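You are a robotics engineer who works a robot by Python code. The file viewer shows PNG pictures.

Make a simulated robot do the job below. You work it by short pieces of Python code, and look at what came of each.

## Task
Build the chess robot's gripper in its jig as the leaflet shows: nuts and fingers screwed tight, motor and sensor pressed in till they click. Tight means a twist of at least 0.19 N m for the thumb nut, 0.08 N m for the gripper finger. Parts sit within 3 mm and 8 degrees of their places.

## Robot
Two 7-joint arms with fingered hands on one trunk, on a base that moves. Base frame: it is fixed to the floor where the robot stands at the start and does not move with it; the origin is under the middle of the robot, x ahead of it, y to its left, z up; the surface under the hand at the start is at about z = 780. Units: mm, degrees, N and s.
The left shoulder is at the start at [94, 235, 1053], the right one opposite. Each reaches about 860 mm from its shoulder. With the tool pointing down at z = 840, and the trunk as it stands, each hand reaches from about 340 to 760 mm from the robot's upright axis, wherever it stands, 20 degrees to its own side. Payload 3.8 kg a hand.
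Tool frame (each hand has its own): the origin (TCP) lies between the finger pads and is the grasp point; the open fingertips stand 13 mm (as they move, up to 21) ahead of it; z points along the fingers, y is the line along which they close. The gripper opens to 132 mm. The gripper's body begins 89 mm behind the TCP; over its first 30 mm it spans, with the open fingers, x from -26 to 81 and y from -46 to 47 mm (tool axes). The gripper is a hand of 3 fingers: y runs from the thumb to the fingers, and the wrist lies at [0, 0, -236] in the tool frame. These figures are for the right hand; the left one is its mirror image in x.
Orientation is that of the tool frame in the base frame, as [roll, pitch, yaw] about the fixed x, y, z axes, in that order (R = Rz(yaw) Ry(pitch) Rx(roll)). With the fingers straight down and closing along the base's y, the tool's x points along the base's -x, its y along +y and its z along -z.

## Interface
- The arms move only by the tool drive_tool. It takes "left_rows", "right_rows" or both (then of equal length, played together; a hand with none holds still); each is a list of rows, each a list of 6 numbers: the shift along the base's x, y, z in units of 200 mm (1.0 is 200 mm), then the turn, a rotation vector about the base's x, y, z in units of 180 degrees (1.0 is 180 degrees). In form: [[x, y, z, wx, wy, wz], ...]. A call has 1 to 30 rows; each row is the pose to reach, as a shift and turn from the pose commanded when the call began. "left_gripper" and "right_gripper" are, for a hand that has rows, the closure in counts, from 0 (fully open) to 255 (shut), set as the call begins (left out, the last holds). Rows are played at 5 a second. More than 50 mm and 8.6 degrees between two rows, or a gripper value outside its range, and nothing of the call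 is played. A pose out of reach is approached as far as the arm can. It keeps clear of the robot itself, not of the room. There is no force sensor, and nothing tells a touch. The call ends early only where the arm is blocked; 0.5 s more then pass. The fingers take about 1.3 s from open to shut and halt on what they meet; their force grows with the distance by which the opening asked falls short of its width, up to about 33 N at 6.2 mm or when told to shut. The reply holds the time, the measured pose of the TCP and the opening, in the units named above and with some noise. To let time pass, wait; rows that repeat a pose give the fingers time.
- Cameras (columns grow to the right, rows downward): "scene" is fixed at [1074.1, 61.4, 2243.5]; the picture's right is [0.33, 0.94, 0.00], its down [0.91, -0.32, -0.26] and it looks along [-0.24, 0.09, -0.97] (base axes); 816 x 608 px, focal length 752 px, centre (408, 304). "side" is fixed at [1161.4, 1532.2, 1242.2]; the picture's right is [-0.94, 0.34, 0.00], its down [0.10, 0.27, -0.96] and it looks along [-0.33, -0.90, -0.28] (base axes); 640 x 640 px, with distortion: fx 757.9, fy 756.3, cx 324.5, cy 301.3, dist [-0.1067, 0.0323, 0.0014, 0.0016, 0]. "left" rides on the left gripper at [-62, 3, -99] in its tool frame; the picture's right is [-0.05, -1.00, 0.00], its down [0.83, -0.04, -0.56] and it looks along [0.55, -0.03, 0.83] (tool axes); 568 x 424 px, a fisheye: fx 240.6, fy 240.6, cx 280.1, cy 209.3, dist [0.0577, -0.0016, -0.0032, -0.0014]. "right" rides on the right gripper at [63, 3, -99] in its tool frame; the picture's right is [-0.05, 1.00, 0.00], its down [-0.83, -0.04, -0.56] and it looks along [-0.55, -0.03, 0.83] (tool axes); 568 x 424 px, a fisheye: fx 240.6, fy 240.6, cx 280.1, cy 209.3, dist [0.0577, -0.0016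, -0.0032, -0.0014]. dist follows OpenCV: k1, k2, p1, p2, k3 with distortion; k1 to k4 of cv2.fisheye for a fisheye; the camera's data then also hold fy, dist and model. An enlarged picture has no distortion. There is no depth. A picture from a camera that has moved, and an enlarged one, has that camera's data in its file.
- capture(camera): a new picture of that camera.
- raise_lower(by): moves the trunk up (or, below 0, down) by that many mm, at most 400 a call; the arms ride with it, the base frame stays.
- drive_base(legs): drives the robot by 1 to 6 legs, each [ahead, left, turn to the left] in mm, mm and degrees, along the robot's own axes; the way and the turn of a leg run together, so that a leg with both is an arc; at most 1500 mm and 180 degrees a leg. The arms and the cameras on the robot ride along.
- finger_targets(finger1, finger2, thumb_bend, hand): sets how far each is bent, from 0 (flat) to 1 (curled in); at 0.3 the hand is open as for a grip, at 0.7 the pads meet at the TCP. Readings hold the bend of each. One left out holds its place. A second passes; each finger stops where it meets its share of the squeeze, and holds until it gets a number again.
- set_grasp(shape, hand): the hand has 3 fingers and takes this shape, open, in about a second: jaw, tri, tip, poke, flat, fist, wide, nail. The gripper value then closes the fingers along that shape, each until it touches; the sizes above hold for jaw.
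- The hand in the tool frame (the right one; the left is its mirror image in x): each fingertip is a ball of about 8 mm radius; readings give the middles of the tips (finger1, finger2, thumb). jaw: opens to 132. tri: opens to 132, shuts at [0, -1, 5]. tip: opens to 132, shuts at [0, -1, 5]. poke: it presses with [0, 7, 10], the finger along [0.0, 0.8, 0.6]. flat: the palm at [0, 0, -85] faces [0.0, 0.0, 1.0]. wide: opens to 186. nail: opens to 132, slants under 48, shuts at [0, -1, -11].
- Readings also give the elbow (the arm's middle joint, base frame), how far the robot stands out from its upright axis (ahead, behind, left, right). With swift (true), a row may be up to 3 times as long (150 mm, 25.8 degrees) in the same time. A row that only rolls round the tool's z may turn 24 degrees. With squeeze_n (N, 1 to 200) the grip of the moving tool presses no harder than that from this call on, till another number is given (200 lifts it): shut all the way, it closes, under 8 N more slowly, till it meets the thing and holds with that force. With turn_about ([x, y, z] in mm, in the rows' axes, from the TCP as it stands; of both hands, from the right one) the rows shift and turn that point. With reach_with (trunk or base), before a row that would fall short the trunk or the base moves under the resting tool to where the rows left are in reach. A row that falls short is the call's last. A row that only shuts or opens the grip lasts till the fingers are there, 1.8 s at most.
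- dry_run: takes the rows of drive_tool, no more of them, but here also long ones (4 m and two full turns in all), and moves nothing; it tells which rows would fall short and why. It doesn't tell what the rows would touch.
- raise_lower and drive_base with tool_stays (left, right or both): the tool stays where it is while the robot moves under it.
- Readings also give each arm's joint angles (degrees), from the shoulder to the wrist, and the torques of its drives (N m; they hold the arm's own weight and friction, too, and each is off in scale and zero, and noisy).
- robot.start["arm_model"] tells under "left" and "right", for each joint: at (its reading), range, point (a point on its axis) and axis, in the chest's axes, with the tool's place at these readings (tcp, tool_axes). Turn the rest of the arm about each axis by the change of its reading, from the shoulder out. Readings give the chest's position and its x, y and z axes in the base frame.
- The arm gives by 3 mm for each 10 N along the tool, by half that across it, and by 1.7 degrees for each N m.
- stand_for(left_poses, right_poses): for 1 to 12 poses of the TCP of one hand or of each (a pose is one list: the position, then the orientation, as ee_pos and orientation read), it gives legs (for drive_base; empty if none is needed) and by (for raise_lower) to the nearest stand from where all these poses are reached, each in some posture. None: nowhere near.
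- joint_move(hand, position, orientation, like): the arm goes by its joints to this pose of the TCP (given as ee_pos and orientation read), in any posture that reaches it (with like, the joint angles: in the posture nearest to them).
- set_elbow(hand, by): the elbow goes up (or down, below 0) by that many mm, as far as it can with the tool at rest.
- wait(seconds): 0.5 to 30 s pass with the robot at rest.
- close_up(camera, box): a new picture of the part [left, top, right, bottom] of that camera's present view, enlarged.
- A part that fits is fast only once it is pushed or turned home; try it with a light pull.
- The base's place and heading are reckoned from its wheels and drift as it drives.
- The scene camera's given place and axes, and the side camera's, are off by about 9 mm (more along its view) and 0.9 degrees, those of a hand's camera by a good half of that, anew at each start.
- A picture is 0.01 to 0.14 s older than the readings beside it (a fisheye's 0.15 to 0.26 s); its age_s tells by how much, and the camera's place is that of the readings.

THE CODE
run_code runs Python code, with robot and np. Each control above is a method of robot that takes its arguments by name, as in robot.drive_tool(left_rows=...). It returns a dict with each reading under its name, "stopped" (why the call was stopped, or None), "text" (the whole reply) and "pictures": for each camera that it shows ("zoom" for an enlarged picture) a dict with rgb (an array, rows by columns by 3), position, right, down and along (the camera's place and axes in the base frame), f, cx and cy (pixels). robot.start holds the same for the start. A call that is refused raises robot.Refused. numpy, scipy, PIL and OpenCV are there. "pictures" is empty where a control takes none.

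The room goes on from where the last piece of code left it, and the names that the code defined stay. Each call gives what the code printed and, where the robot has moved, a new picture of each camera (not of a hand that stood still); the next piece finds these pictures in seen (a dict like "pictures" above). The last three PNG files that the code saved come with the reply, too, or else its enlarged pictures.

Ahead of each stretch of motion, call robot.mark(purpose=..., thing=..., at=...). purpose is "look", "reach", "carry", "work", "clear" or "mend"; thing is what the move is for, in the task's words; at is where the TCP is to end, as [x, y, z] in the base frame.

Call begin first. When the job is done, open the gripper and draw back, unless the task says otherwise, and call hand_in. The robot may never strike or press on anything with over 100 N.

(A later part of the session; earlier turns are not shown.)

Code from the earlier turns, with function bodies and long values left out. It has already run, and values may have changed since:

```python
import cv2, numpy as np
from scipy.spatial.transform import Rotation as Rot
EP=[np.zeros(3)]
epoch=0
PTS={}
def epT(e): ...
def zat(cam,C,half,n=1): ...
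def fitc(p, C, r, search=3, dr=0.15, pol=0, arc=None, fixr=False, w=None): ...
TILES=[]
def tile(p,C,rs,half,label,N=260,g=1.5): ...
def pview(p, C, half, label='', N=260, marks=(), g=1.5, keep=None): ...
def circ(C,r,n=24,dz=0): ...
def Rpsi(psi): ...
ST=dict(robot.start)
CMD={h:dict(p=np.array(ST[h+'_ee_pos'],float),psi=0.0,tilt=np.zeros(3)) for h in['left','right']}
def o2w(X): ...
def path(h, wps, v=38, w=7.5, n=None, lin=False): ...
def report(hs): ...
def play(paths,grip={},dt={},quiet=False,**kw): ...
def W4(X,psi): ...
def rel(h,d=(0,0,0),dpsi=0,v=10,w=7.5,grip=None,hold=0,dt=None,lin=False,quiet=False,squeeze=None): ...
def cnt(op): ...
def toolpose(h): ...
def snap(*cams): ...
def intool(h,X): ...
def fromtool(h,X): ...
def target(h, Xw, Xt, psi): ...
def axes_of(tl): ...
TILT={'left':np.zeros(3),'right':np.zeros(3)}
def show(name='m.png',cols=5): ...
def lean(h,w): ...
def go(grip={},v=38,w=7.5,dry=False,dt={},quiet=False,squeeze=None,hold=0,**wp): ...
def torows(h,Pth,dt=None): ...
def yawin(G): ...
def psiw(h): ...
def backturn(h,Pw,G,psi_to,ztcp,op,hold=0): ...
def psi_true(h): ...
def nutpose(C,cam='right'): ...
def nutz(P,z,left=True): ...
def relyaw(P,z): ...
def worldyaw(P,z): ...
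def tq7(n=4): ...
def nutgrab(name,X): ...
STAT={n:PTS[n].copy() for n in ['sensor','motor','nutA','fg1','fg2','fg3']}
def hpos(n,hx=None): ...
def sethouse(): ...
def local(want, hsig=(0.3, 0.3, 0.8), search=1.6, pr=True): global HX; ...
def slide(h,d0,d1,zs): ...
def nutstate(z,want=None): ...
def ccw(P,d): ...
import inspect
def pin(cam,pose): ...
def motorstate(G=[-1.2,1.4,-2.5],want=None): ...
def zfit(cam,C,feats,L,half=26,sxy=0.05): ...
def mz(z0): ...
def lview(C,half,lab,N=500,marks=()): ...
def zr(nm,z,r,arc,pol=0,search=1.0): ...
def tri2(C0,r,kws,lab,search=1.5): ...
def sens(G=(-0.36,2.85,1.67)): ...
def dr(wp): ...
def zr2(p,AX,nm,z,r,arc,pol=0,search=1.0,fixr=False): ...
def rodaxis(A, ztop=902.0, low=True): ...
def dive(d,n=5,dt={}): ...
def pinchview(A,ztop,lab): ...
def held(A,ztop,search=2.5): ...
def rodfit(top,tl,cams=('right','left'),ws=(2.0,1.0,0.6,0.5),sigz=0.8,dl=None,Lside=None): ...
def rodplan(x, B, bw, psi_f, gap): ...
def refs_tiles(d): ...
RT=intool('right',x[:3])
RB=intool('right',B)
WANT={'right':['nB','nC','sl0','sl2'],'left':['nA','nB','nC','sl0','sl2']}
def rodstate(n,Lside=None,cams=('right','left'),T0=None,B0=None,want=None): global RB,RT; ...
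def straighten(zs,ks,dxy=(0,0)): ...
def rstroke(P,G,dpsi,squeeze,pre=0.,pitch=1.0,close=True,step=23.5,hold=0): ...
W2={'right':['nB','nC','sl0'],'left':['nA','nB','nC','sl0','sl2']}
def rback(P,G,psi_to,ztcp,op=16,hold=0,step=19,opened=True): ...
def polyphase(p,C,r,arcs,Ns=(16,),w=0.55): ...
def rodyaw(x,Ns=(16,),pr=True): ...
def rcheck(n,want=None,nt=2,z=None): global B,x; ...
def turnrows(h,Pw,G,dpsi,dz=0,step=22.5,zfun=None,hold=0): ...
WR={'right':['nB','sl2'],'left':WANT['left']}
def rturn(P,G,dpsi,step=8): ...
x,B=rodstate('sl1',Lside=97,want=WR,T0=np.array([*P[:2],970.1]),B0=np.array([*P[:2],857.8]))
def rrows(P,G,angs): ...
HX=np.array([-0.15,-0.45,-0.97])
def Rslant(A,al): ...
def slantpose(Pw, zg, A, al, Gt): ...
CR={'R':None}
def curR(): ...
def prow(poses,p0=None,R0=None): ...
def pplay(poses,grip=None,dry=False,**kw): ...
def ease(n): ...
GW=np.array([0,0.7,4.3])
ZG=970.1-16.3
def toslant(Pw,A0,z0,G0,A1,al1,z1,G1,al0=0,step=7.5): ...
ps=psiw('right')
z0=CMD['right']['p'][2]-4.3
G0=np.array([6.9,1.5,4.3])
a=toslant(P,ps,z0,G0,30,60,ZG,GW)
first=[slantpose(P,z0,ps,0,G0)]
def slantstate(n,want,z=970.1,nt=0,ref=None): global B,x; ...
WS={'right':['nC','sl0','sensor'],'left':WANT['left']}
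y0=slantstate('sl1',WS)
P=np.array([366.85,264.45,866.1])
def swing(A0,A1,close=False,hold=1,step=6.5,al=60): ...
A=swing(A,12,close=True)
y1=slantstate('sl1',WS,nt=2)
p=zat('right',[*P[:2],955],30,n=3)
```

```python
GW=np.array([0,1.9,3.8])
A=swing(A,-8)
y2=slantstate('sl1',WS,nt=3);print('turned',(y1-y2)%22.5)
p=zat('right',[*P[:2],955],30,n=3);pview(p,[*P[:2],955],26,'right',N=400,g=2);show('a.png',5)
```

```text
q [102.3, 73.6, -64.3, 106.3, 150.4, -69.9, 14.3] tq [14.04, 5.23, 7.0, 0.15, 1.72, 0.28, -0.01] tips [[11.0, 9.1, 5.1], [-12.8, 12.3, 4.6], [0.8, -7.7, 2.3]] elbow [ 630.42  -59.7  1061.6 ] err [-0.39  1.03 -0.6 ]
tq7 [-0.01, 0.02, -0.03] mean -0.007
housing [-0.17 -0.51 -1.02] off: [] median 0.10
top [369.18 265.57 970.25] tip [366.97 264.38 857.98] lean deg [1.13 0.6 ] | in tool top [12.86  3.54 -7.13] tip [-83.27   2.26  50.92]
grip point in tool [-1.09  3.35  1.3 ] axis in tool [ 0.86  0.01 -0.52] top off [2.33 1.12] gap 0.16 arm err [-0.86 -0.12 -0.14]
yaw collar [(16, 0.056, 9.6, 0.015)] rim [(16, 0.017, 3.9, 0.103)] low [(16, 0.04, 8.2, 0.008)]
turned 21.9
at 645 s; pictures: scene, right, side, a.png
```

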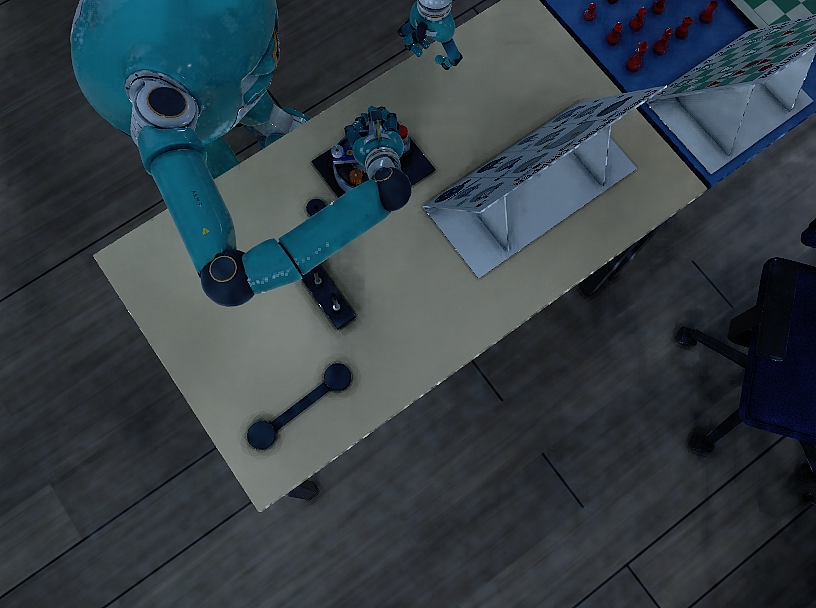

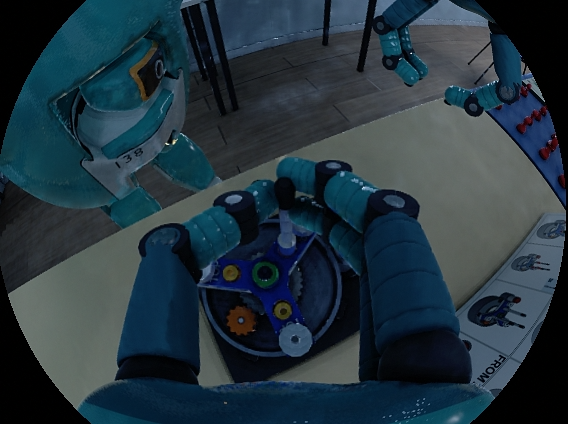

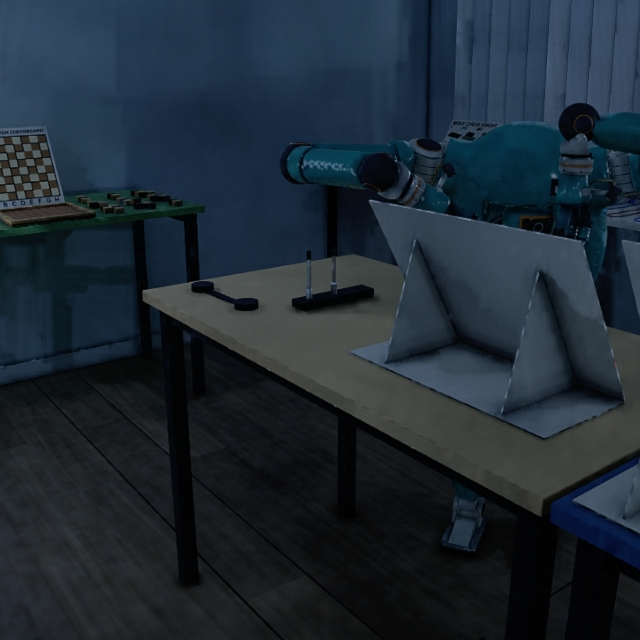

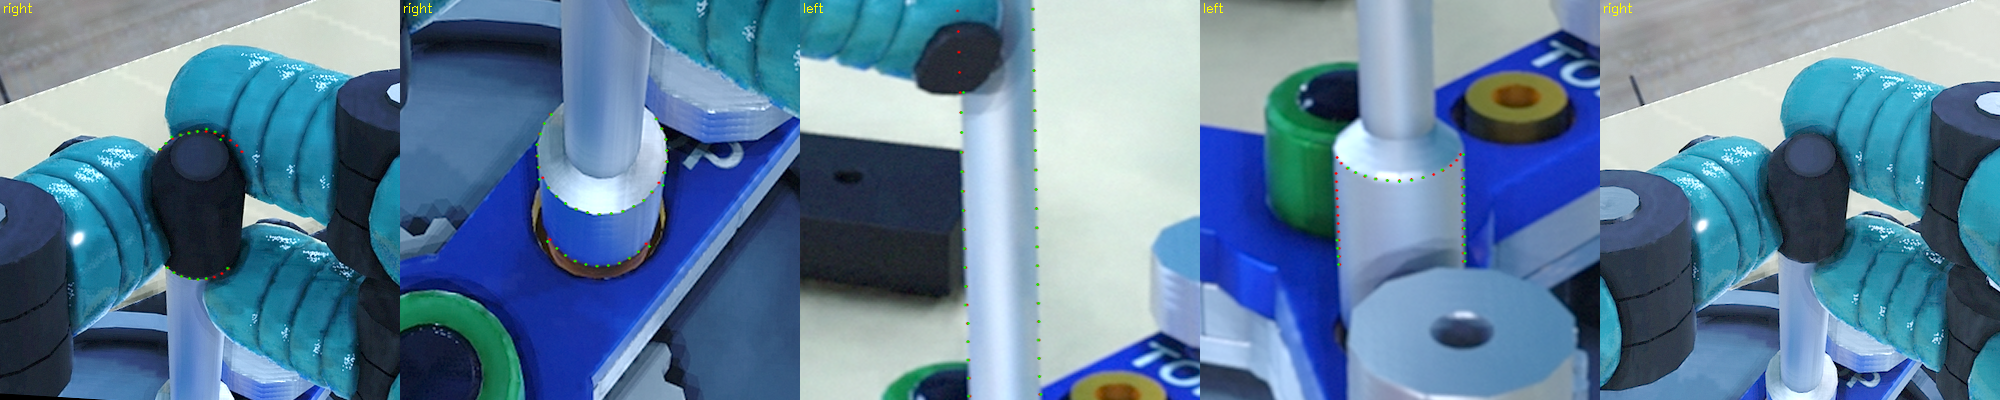

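```python
def goslant(wp,A0,al0,al1,u0=0.1,u1=0.85,v=32,w=7.0,grip=None,hold=0,dry=False):
    CMD['right']['psi']=A0-EP[epoch][2];p=path('right',[W4(q[:3],q[3]) for q in wp],v,w);n=len(p);u=np.clip(((np.arange(n)+1)/n-u0)/(u1-u0),0,1)
    po=[(o2w(q[:3]),Rslant(q[3]+EP[epoch][2],al0+(al1-al0)*k)) for q,k in zip(p,u)]
    Re=Rot.from_matrix(epT(EP[epoch])[0]);Rs=[Re*curR()]+[q[1] for q in po];mx=max(np.degrees((b*a.inv()).magnitude()) for a,b in zip(Rs,Rs[1:]))
    if dry: print(n,'rows, max turn %.1f'%mx,pplay(po,dry=True)[:300]);return po
    pplay(po+po[-1:]*hold,grip=grip);CMD['right']['psi']=p[-1][3]
    if al1==0: CR['R']=None;TILT['right']=np.zeros(3)
f2=STAT['fg2'].copy();f2[2]=902;GF=np.array([6.0,1.2]);pp=128
hov=target('right',f2+[0,0,19],[*GF,0],pp);c=o2w(CMD['right']['p']);zb=-Rslant(A,60).apply([0,0,1.])
wp=[[*(c+32*zb),A+2],[470,215,992,40],[560,115,965,100],[hov[0]-4,hov[1]+5,935,pp-3],hov]
po=goslant(wp,A,60,0,dry=True,w=7.2)
for p_,R_ in po: print(np.round(p_),'%.0f'%np.linalg.norm(p_[:2]-P[:2]),np.round(R_.apply([0,0,1.]),2))
```

```text
23 rows, max turn 8.0 every row is in reach
right fingertips at the last pose, as now bent (base frame): [[587.0, 66.0, 916.0], [568.0, 81.0, 916.0], [590.0, 84.0, 919.0]]
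[374. 262. 958.] 8 [-0.86  0.12 -0.5 ]
[387. 260. 966.] 21 [-0.86  0.11 -0.5 ]
[409. 255. 976.] 43 [-0.84  0.05 -0.54]
[426. 248. 982.] 61 [-0.81 -0.05 -0.59]
[436. 242. 986.] 73 [-0.76 -0.15 -0.63]
[444. 236. 989.] 83 [-0.7  -0.23 -0.68]
[452. 230. 990.] 92 [-0.62 -0.29 -0.72]
[460. 223. 992.] 102 [-0.54 -0.35 -0.76]
[470. 215. 992.] 114 [-0.46 -0.38 -0.8 ]
[481. 206. 992.] 128 [-0.37 -0.4  -0.84]
[492. 195. 990.] 143 [-0.29 -0.4  -0.87]
[503. 183. 988.] 159 [-0.21 -0.39 -0.9 ]
[514. 169. 984.] 175 [-0.14 -0.36 -0.92]
[525. 156. 981.] 192 [-0.08 -0.32 -0.94]
[536. 143. 976.] 208 [-0.03 -0.27 -0.96]
[546. 130. 972.] 224 [ 0.   -0.21 -0.98]
[556. 119. 967.] 239 [ 0.02 -0.15 -0.99]
[566. 109. 962.] 253 [ 0.02 -0.09 -1.  ]
[575. 100. 956.] 265 [ 0.01 -0.03 -1.  ]
[584.  92. 947.] 278 [ 0.  0. -1.]
[591.  85. 937.] 288 [ 0.  0. -1.]
[595.  80. 925.] 294 [ 0.  0. -1.]
[596.  79. 921.] 295 [ 0.  0. -1.]
at 645 s; pictures: scene, side
```

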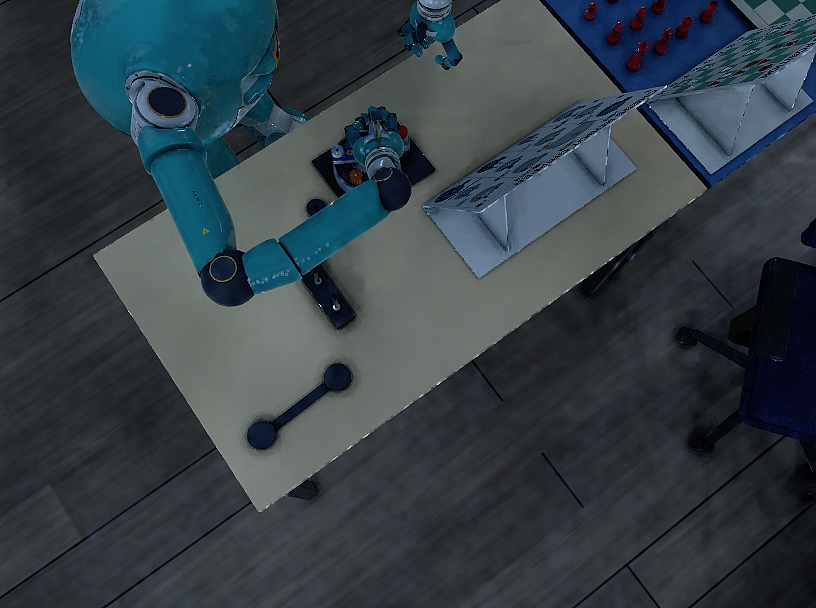

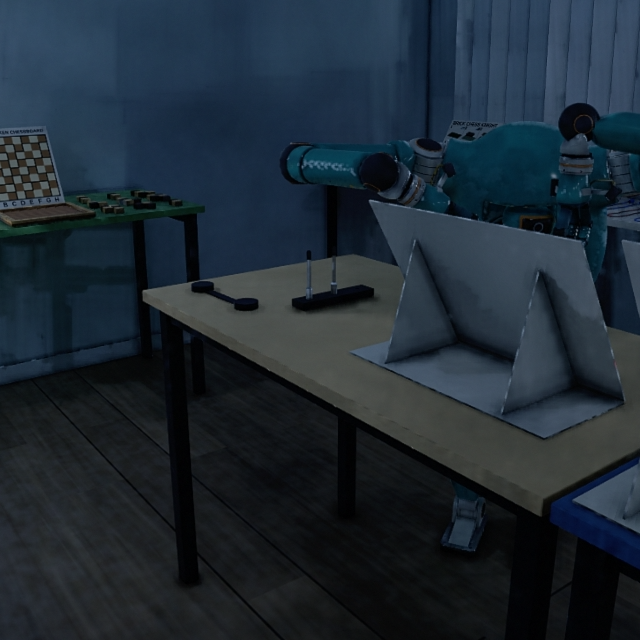

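```python
robot.mark(purpose='clear',thing='gripper finger',at=[float(q) for q in wp[0][:3]])
Re=Rot.from_matrix(epT(EP[epoch])[0]);here=(o2w(CMD['right']['p']),Re*curR())
pplay([here,here],grip=cnt(22))
y3=slantstate('sl1',WS,nt=2);print('yaw',y3);show('a.png',4)
YAW={'sl1':y3};AXES={'sl1':x[:3].copy()}
if abs(x[3])<0.01 and abs(x[4])<0.01:
    robot.mark(purpose='reach',thing='gripper finger',at=[float(hov[0]),float(hov[1]),894.5])
    goslant(wp,A,60,0,w=7.2,hold=4);report(['right'])
    snap('right');TILES.clear();o=rodaxis(f2[:2]);print('arm err',toolpose('right')[0]-o2w(CMD['right']['p']));show('b.png',6)
```

```text
q [102.1, 73.7, -64.3, 106.3, 150.6, -69.9, 14.4] tq [12.47, 5.33, 6.12, -0.13, 0.81, 0.27, -0.21] tips [[12.2, 19.5, 5.2], [-12.3, 18.8, 4.9], [0.0, -19.5, 3.7]] elbow [ 628.6   -57.43 1065.  ] err [-0.59  0.83 -0.4 ]
tq7 [-0.21, -0.1] mean -0.155
housing [-0.18 -0.51 -1.03] off: [] median 0.08
top [366.8  264.29 970.06] tip [366.9  264.35 857.76] lean deg [-0.05 -0.03] | in tool top [14.07  2.18 -4.84] tip [-83.43   2.88  50.88]
grip point in tool [-0.08  2.28  3.25] axis in tool [ 0.87 -0.01 -0.5 ] top off [-0.05 -0.16] gap -0.03 arm err [-0.58 -0.44 -0.25]
yaw collar [(16, 0.054, 9.7, 0.016)] rim [(16, 0.031, 8.6, 0.025)] low [(16, 0.039, 10.6, 0.008)]
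yaw 9.7
q [122.7, 106.2, -81.7, 122.8, 108.3, -90.5, -123.8] tq [7.71, 0.96, 5.15, -1.19, 0.09, -0.02, -0.07] tips [[12.2, 19.5, 5.2], [-12.3, 18.8, 4.9], [0.0, -19.5, 3.7]] elbow [ 587.26 -220.28 1146.2 ] err [-0.13 -0.38  1.1 ]
right tcp [596.24  78.18 922.1 ] psi 129.50 err [-0.13 -0.38  1.1 ] tilt [0.08 0.06] open 22.4
   q [122.7, 106.2, -81.7, 122.8, 108.3, -90.5, -123.8] tq [7.71, 0.96, 5.15, -1.19, 0.09, -0.02, -0.07] tips [[12.2, 19.5, 5.2], [-12.3, 18.8, 4.9], [0.0, -19.5, 3.7]] elbow [586.2, -219.1, 1146.2]
rim, low, collar [599.58  73.14 897.9 ] [599.52  73.24 881.9 ] [599.41  73.31 819.5 ] in tool [ 6.11  0.45 23.39] [ 6.01  0.46 39.39] [  5.91   0.56 101.79]
arm err [-0.18 -0.32  0.29]
at 653 s; pictures: scene, right, side, a.png, b.png
```

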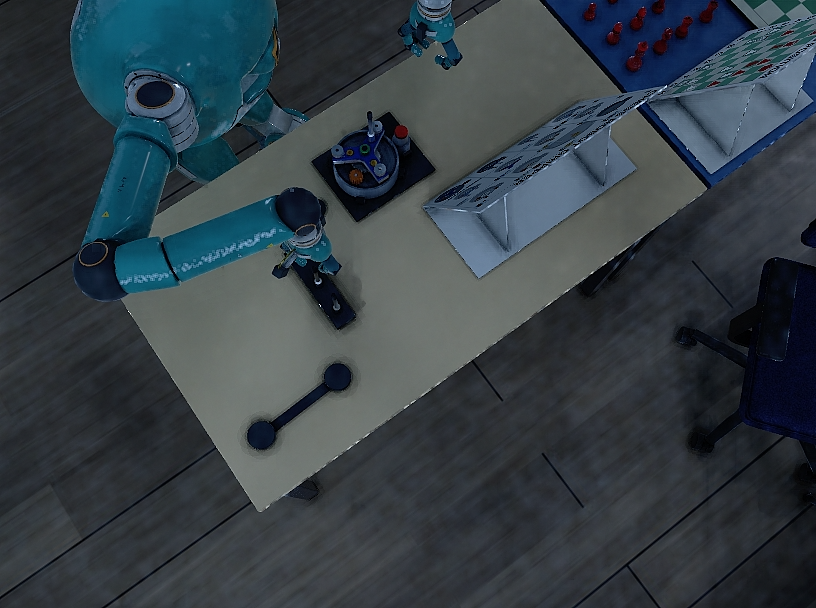

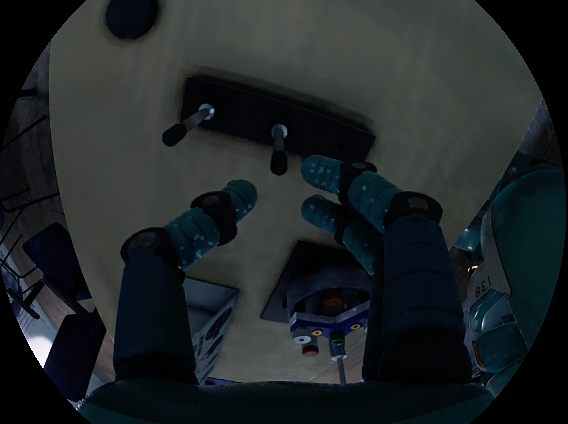

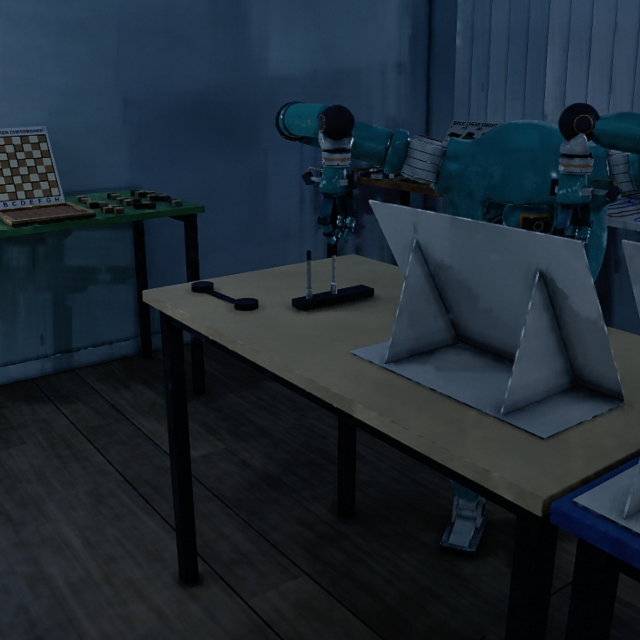

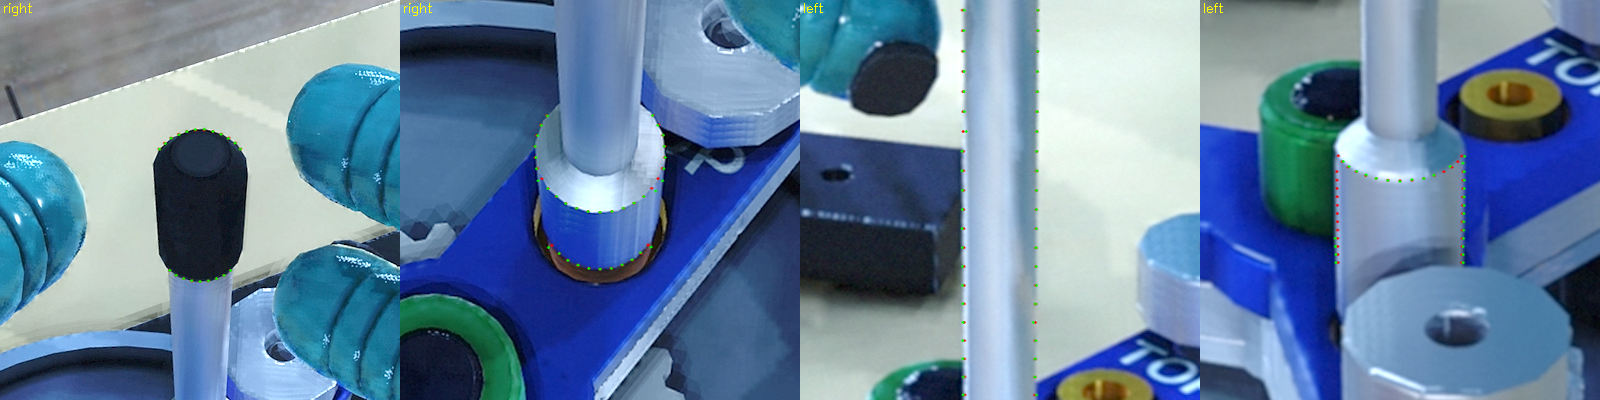

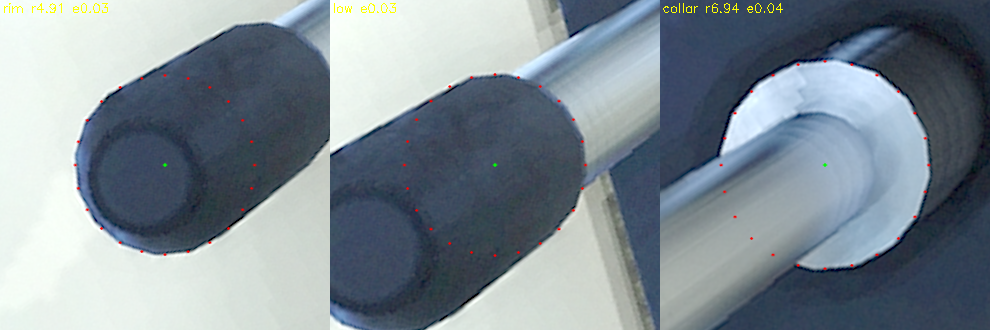

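```python
def pickrod(o,bname):
    AX=o[1][:2].copy();t,R=toolpose('right');e=t-o2w(CMD['right']['p'])
    d=np.array([*AX,0])-Rpsi(psi_true('right')).apply([6.1,1.5,0])+[0,0,894.4]-(t-0.5*e);print(d)
    dive(d);rel('right',[0,0,0],grip=255,squeeze=18,hold=1)
    snap('right');TILES.clear();o=held(AX,902);pinchview(AX,902,'pinch');return AX,o
AX,o=pickrod(o,'sl2');show('a.png',3)
```

```text
[  0.7    0.58 -26.75]
right tcp [597.12  77.75 894.5 ] psi 129.50 err [ 0.09 -1.39  0.25] tilt [0. 0.] open 2.5
   q [119.3, 106.2, -83.2, 124.2, 105.6, -86.1, -123.6] tq [6.89, 1.88, 5.88, -0.97, 0.1, -0.04, -0.09] tips [[12.0, 10.7, 4.6], [-12.4, 2.0, 2.0], [0.5, -6.9, 3.2]] elbow [588.2, -221.3, 1141.6]
rim, low, collar [599.25  73.38 897.9 ] [599.25  73.54 881.9 ] [599.41  73.82 819.5 ] in tool [ 5.38  1.17 -3.92] [ 5.28  1.07 12.08] [ 5.24  0.77 74.48]
at 656 s; pictures: scene, right, side, a.png
```

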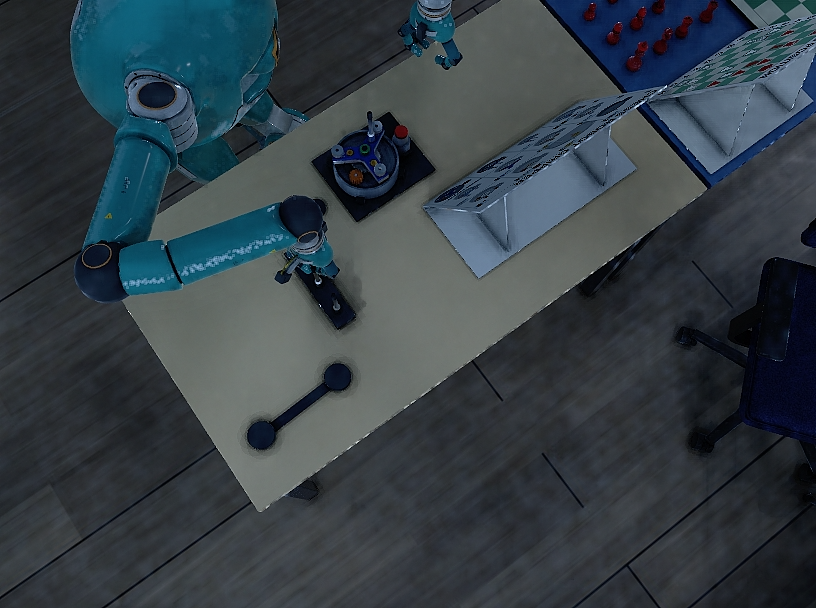

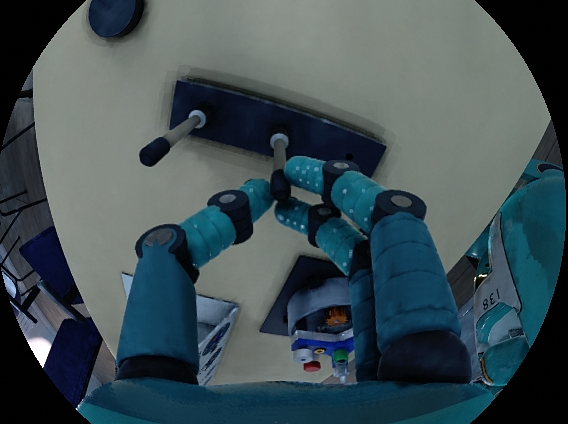

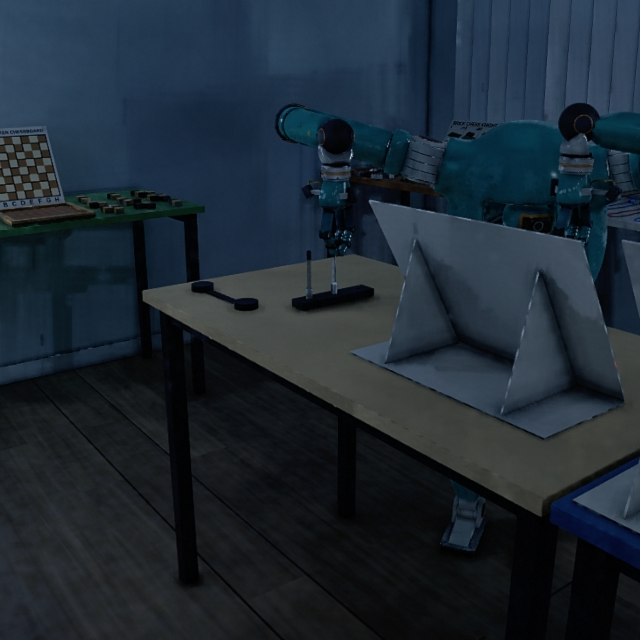

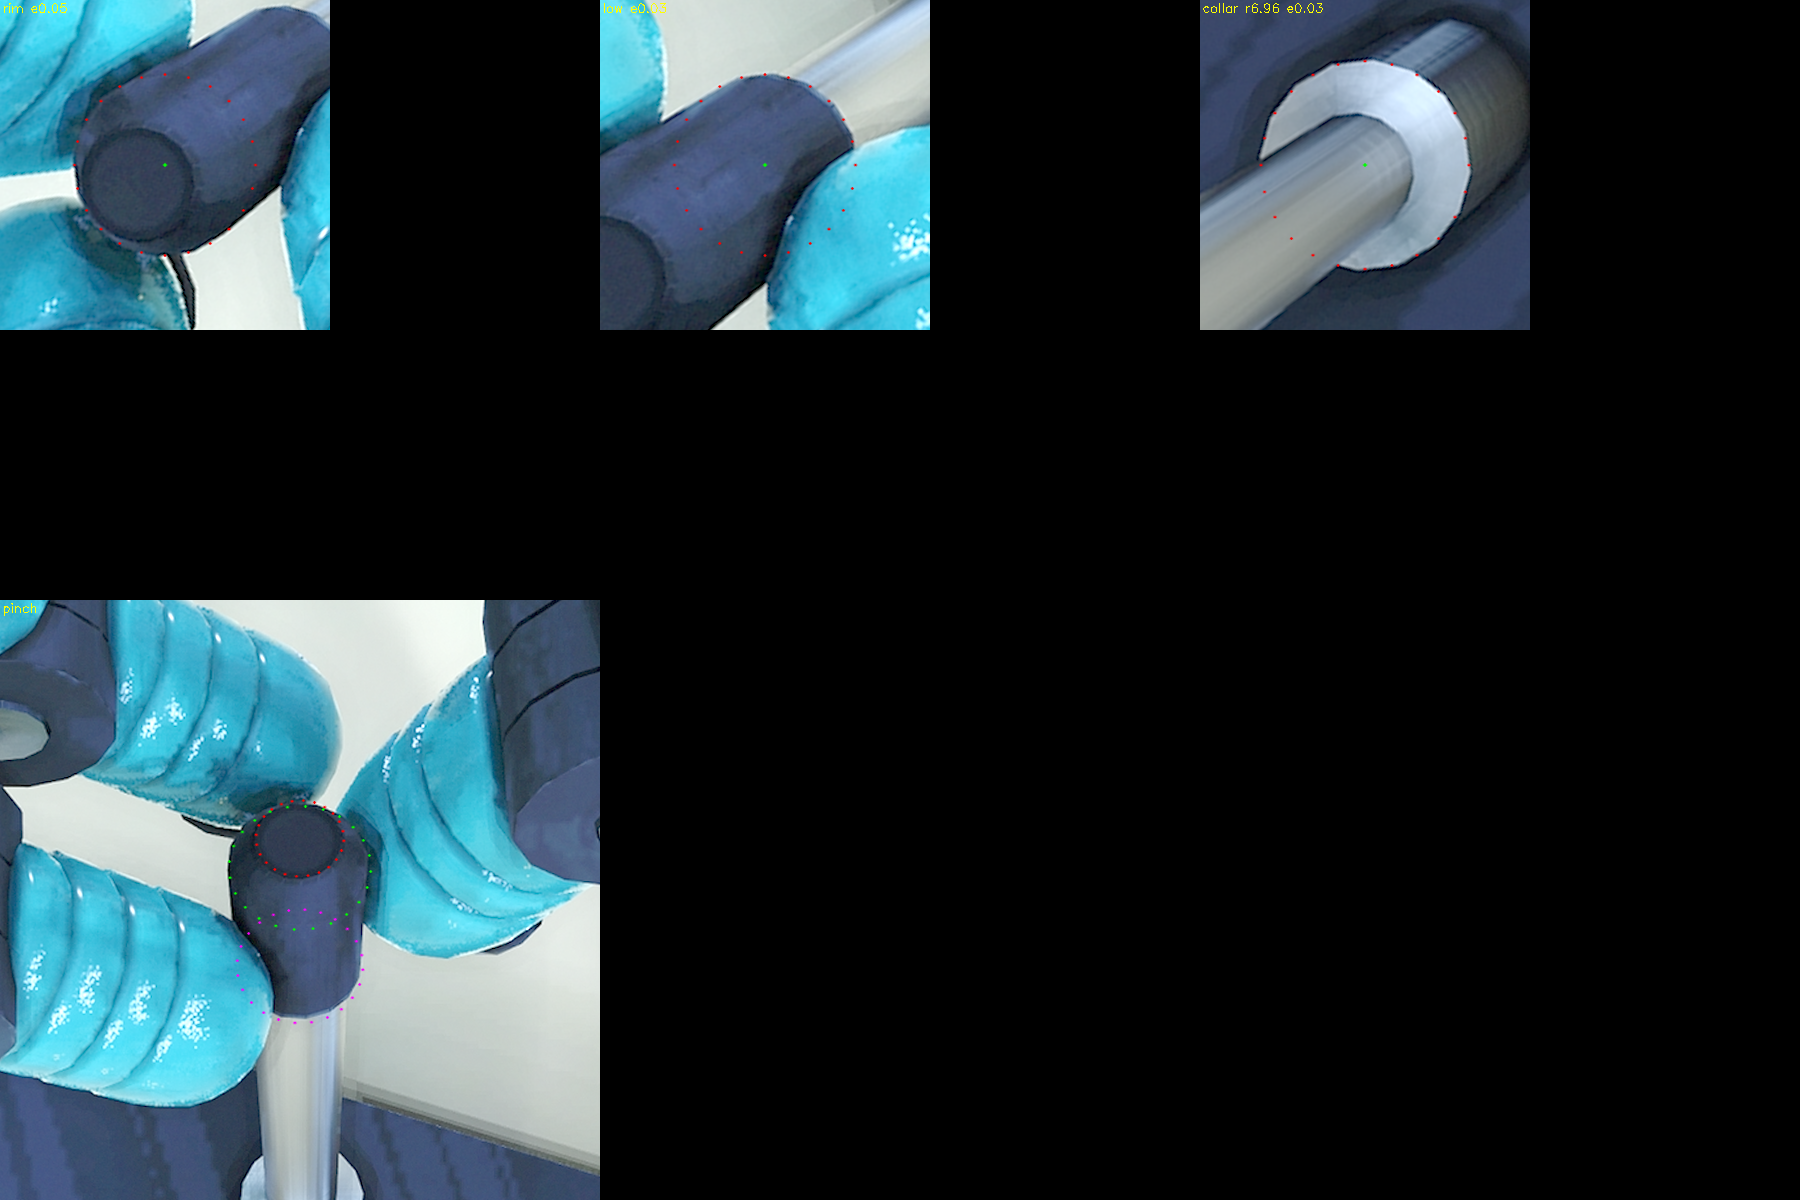

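```python
def liftrod(AX,bname):
    b=PTS[bname];robot.mark(purpose='carry',thing='gripper finger',at=[float(b[0]),float(b[1]),965.])
    c=CMD['right']['p'].copy();ps=CMD['right']['psi']
    play({'right':np.array([[*(c+[0,0,z]),ps] for z in [0.7,2.5,5.5,10,16,22,25,25,25,25]])})
    snap('right','side');TILES.clear()
    p=zat('side',[*AX,860],75,n=2);pview(p,[*AX,860],75,'side',N=400,g=1.5)
    T0=fromtool('right',[6.3,1.8,-8]);best=None
    # coarse search for the collar, then the model fit
    p=zat('right',T0-[0,0,82],30,n=3);g=fromtool('right',[2.5,-3,74]);C3,r3,e3=fitc(p,g,6.96,search=6,arc=(0,125),fixr=True,pol=1);tile(p,C3,[r3],12,'collar e%.2f'%e3,N=400,g=2)
    a=(T0-C3)/np.linalg.norm(T0-C3)
    return rodfit(T0,a[:2],cams=('right',),sigz=0.3)
x,B=liftrod(AX,'sl2');show('a.png',4)
```

```text
right tcp [597.05  78.46 919.1 ] psi 129.50 err [-0.01 -0.69 -0.15] tilt [0.08 0.06] open 1.1
   q [121.3, 106.1, -80.6, 122.8, 108.1, -90.1, -123.8] tq [7.28, 1.5, 5.65, -1.16, 0.07, -0.01, -0.05] tips [[11.9, 11.0, 6.4], [-11.8, 1.2, 2.1], [0.1, -6.5, 2.9]] elbow [588.7, -220.1, 1144.4]
top [596.5   70.92 927.15] tip [602.55  85.04 815.91] lean deg [-3.12 -7.27] | in tool top [ 5.73  4.96 -8.02] tip [ -1.66  -8.26 103.26]
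at 658 s; pictures: scene, right, side, a.png
```

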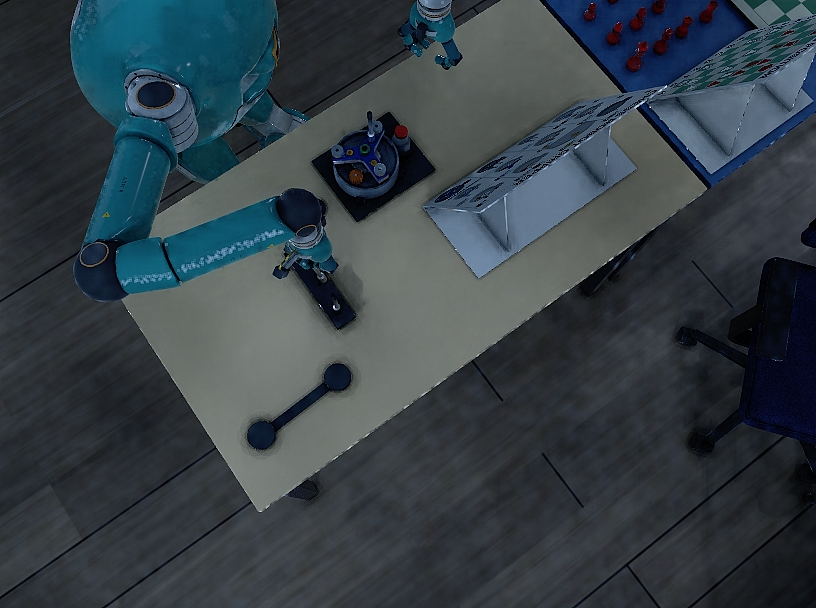

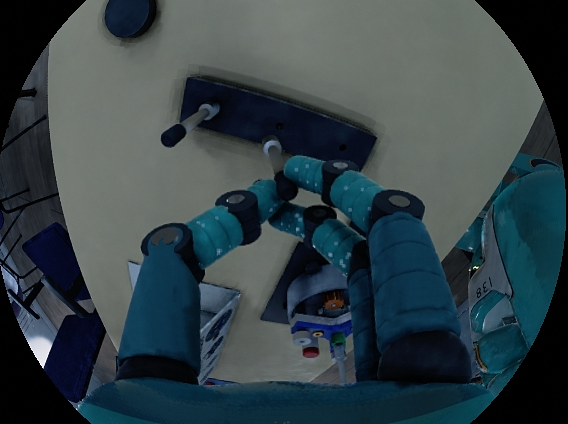

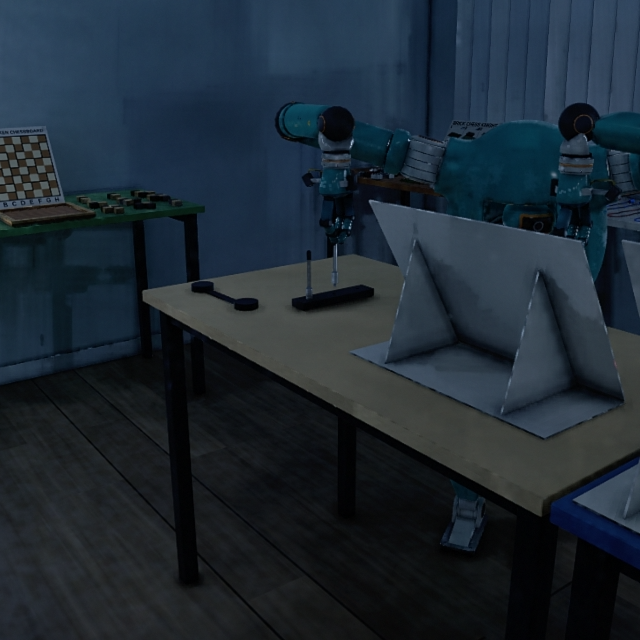

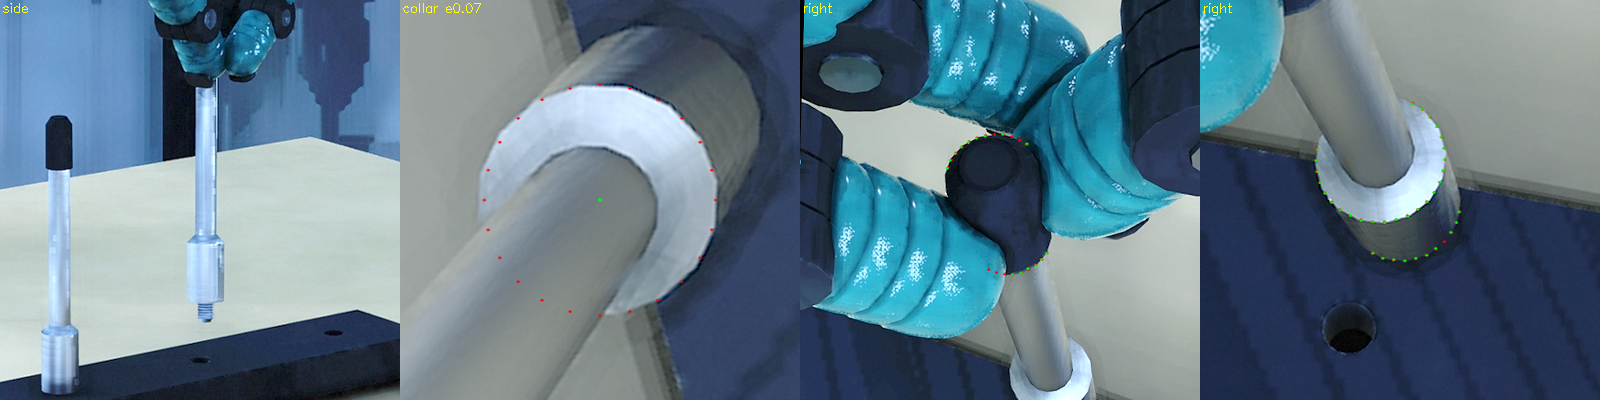

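```python
def carryrod(x,B,bname,psi_f,mid):
    global RT,RB
    hov,wt=rodplan(x,B,PTS[bname],psi_f,9.5);print(hov,wt)
    c=o2w(CMD['right']['p']);ps=psiw('right');k=lambda u:ps+(psi_f-ps)*u
    wp=[[c[0]-7,c[1]+8,c[2]+32,k(0.05)],[*mid[0],1000,k(0.45)],[*mid[1],1004,k(0.85)],[hov[0]+2,hov[1]-1,995,k(0.99)],[*hov,psi_f]]
    p=path('right',[W4(q[:3],q[3]) for q in wp],28,7.5);t=robot.dry_run(right_rows=torows('right',p,wt))['text'];print(len(p),t[:300])
    if 'every row' not in t: raise RuntimeError('dry')
    RT=intool('right',x[:3]);RB=intool('right',B)
    go(right=wp,v=28,w=7.5,dt=lean('right',wt),hold=4)
    snap('right','left');TILES.clear()
    refs_tiles({'right':['nA','nB','nC','sl0','sl2','sensor'],'left':['nA','nB','nC','sl0','sl2','sensor']});show('a.png',6)
    Bw=fromtool('right',RB);print(Bw)
    p=zat('left',Bw+[0,0,10],30,n=3);pview(p,Bw+[0,0,10],30,'left',N=700,g=2,marks=[circ(Bw,2,8),circ(PTS[bname],3.2,12)])
    p=zat('right',Bw+[0,0,10],30,n=3);pview(p,Bw+[0,0,10],24,'right',N=700,g=2,marks=[circ(Bw,2,8),circ(PTS[bname],3.2,12)])
    show('b.png',2);return Bw
Bw=carryrod(x,B,'sl2',205,[(505,150),(420,198)])
```

```text
[374.13 215.53 979.03] [-7.33  2.84  0.  ]
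15 every row is in reach
right fingertips at the last pose, as now bent (base frame): [[374.0, 204.0, 975.0], [348.0, 203.0, 976.0], [355.0, 214.0, 975.0]]
right tcp [373.98 214.47 979.2 ] psi 206.59 err [-0.11 -1.07  0.17] tilt [ 6.09 -4.51] open 0.2
   q [136.0, 58.1, -71.7, 120.3, 117.1, -100.3, -150.5] tq [13.03, 3.9, 5.46, -1.99, 0.13, -0.12, -0.06] tips [[12.0, 10.5, 4.8], [-12.1, 1.8, 3.2], [-0.5, -9.6, 4.0]] elbow [563.3, 42.1, 1187.0]
[380.03 213.64 875.66]
at 662 s; pictures: scene, right, side, a.png, b.png
```

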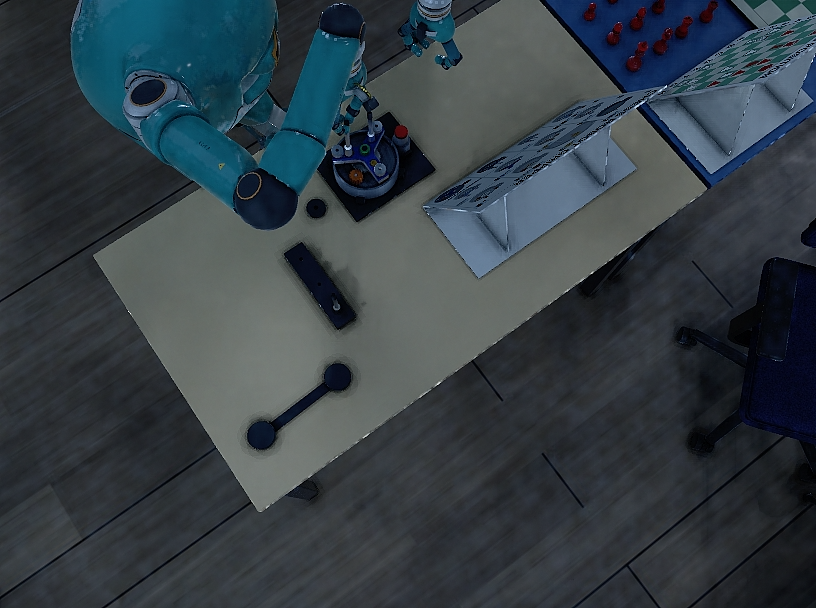

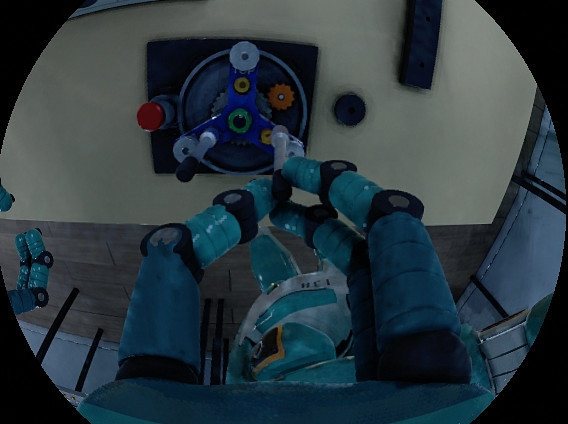

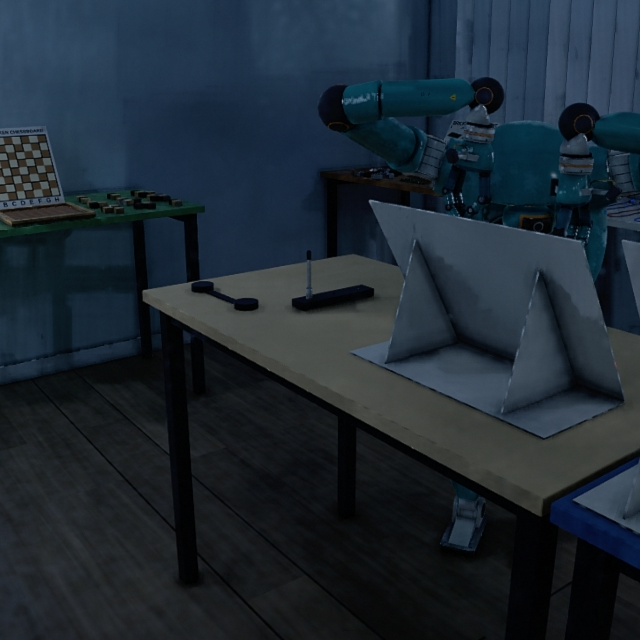

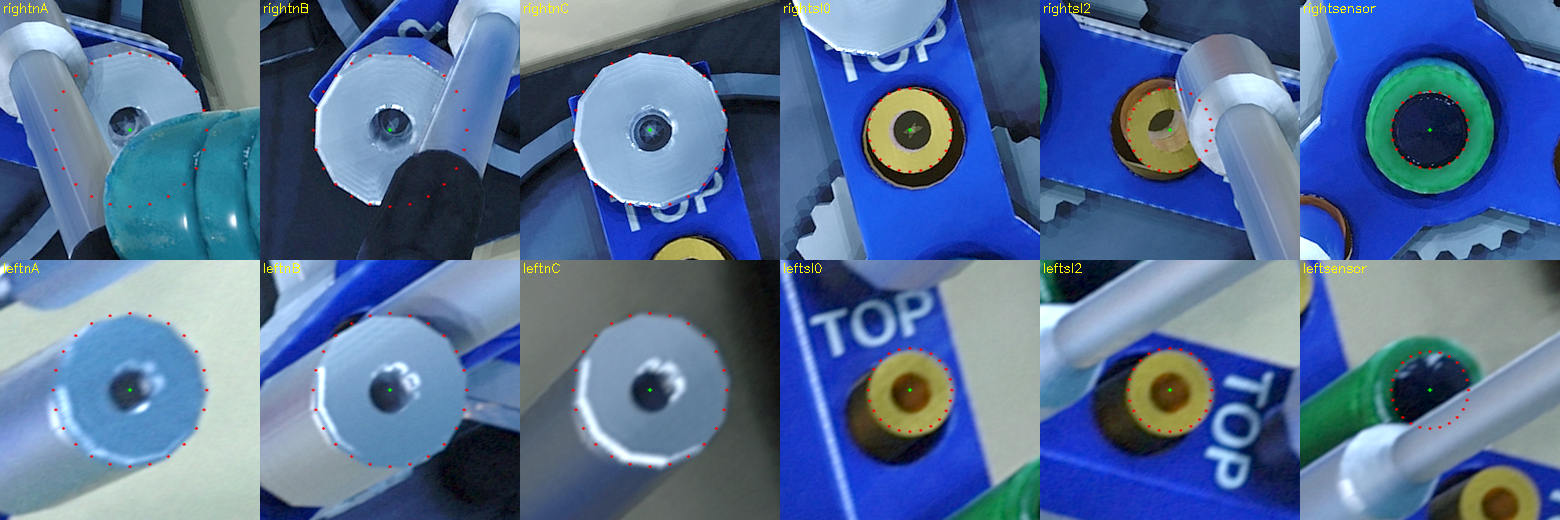

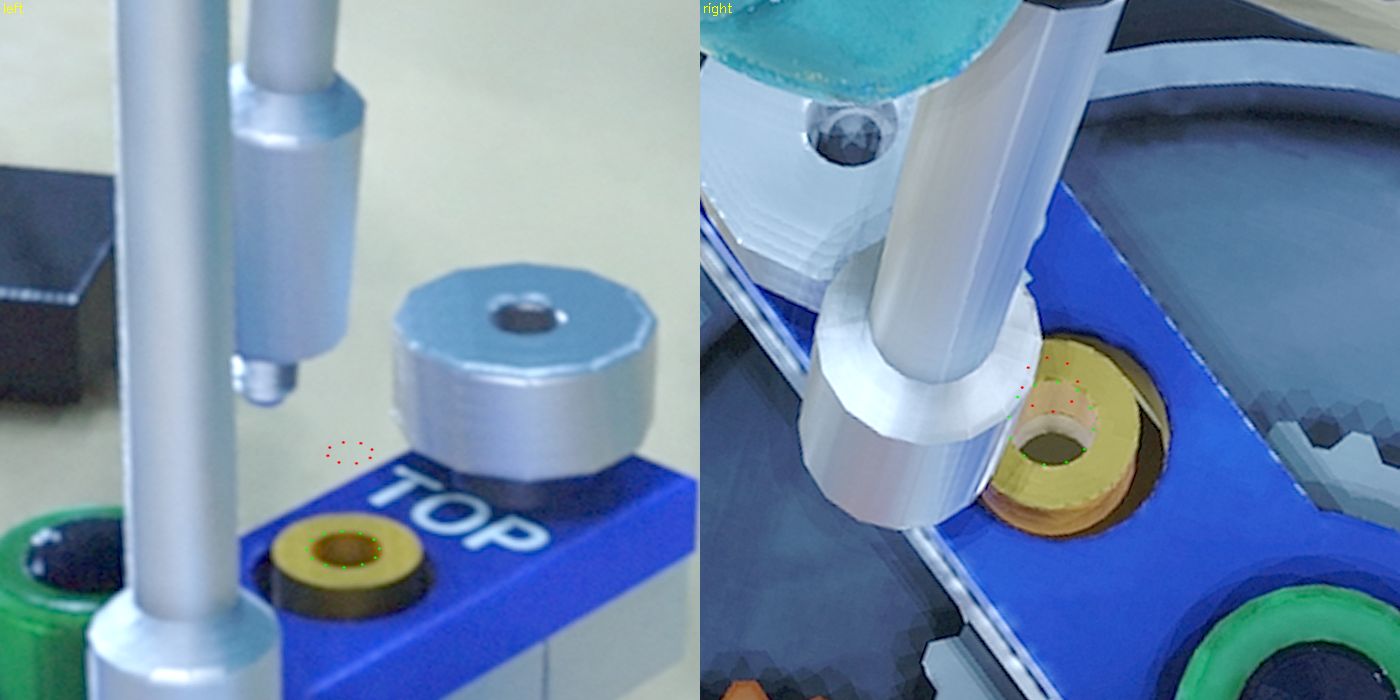

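```python
import inspect
TILES.clear();snap('right','left')
refs_tiles({'right':['nA','nB','nC','sl0','sl2','sensor'],'left':['nA','nB','nC','sl0','sl2','sensor']});show('a.png',6)
Bw=np.array([389,212,876.])
p=zat('left',Bw+[0,0,40],70,n=3);pview(p,Bw+[0,0,40],70,'left',N=800,g=2,marks=[circ(Bw,2,8),circ(PTS['sl2'],3.2,12)])
p=zat('right',Bw+[0,0,10],30,n=3);pview(p,Bw+[0,0,10],28,'right',N=800,g=2,marks=[circ(Bw,2,8),circ(PTS['sl2'],3.2,12)])
show('b.png',2)
print(PTS, HX, toolpose('right')[0], TILT, ST['right_fingertips'])
print(WANT,W2,WS,WR)
```

```text
{'washer': array([678.5 , -35.23, 787.55]), 'gear': array([369.62, 419.75, 793.04]), 'slA': array([519.51, 275.85, 798.11]), 'slB': array([613.78, 224.54, 798.12]), 'slC': array([773.9 , 188.05, 798.11]), 'nutC': array([548.64, 190.66, 796.06]), 'motor': array([718.97, 184.73, 828.19]), 'pinion': array([774.66, 268.37, 798.49]), 'sp1': array([700.53, 251.89, 801.95]), 'sp2': array([844.23, 173.73, 801.92]), 'sensor': array([387.81, 243.62, 878.3 ]), 'cl1': array([744.32,  84.89, 806.13]), 'cl2': array([774.13,  -3.8 , 806.13]), 'cl3': array([841.73,  67.38, 805.85]), 'bl1': array([801.62, -85.76, 802.35]), 'bl2': array([ 831.46, -174.44,  802.36]), 'bl3': array([ 893.37, -104.33,  802.38]), 'bl0': array([ 842.19, -121.51,  802.38]), 'nutA': array([815.63, 245.79, 796.05]), 'nutB': array([762.53, 288.13, 796.05]), 'sp3': array([615.  , 844.7 , 803.39]), 'stA': array([374.45, 190.96, 876.07]), 'stB': array([349.75, 281.26, 876.12]), 'pin0': array([388.36, 243.79, 843.32]), 'pin1': array([419.62, 214.2 , 841.47]), 'fg1': array([536.68,  55.07, 900.16]), 'fg2': array([599.12,  73.1 , 900.16]), 'fg3': array([661.37,  91.21, 900.16]), 'jigc1': array([491.35, 187.72, 784.29]), 'jigc2': array([331.29, 140.27, 784.29]), 'rim':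 array([388.4 , 243.77, 830.13]), 'cup': array([364.85, 328.19, 820.25]), 'stC': array([440.27, 257.66, 876.15]), 'hw': array([390.28, 242.99, 888.61]), 'wsh': array([388.  , 243.86, 830.24]), 'hg': array([389.31, 243.15, 862.99]), 'gearhub': array([387.9 , 243.82, 843.  ]), 'cl0': array([784.72,  48.76, 806.16]), 'hp': array([418.89, 213.66, 863.69]), 'pinseat': array([418.73, 213.08, 840.13]), 'hs': array([438.27, 257.98, 902.73]), 'hsB': array([440.04, 259.04, 880.92]), 'spA': array([375.61, 191.19, 844.45]), 'spB': array([349.3 , 281.07, 844.48]), 'c1': array([ 388. , -338.2,  779.8]), 'h0': array([438.34, 258.98, 890.86]), 'h1': array([347.25, 280.4 , 890.85]), 'h2': array([374.43, 190.79, 891.46]), 'sl0': array([417.49, 251.97, 866.18]), 'sl1': array([366.55, 264.73, 866.09]), 'sl2': array([380.48, 214.08, 866.14]), 'nC': array([440.27, 257.66, 880.1 ]), 'nA': array([374.45, 190.96, 880.1 ]), 'nB': array([349.75, 281.26, 880.1 ]), 'ctr': array([387.78, 243.56, 864.1 ])} [-0.18 -0.51 -1.03] [374.11 215.29 979.08] {'left': array([0., 0., 0.]), 'right': array([-6.89,  3.79,  0.  ])} [[12.0, 10.5, 4.8], [-12.1, 1.8, 3.2], [-0.5, -9.6, 4.0]]
{'right': ['nB', 'nC', 'sl0', 'sl2'], 'left': ['nA', 'nB', 'nC', 'sl0', 'sl2']} {'right': ['nB', 'nC', 'sl0'], 'left': ['nA', 'nB', 'nC', 'sl0', 'sl2']} {'right': ['nC', 'sl0', 'sensor'], 'left': ['nA', 'nB', 'nC', 'sl0', 'sl2']} {'right': ['nB', 'sl2'], 'left': ['nA', 'nB', 'nC', 'sl0', 'sl2']}
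at 662 s; pictures: a.png, b.png
```

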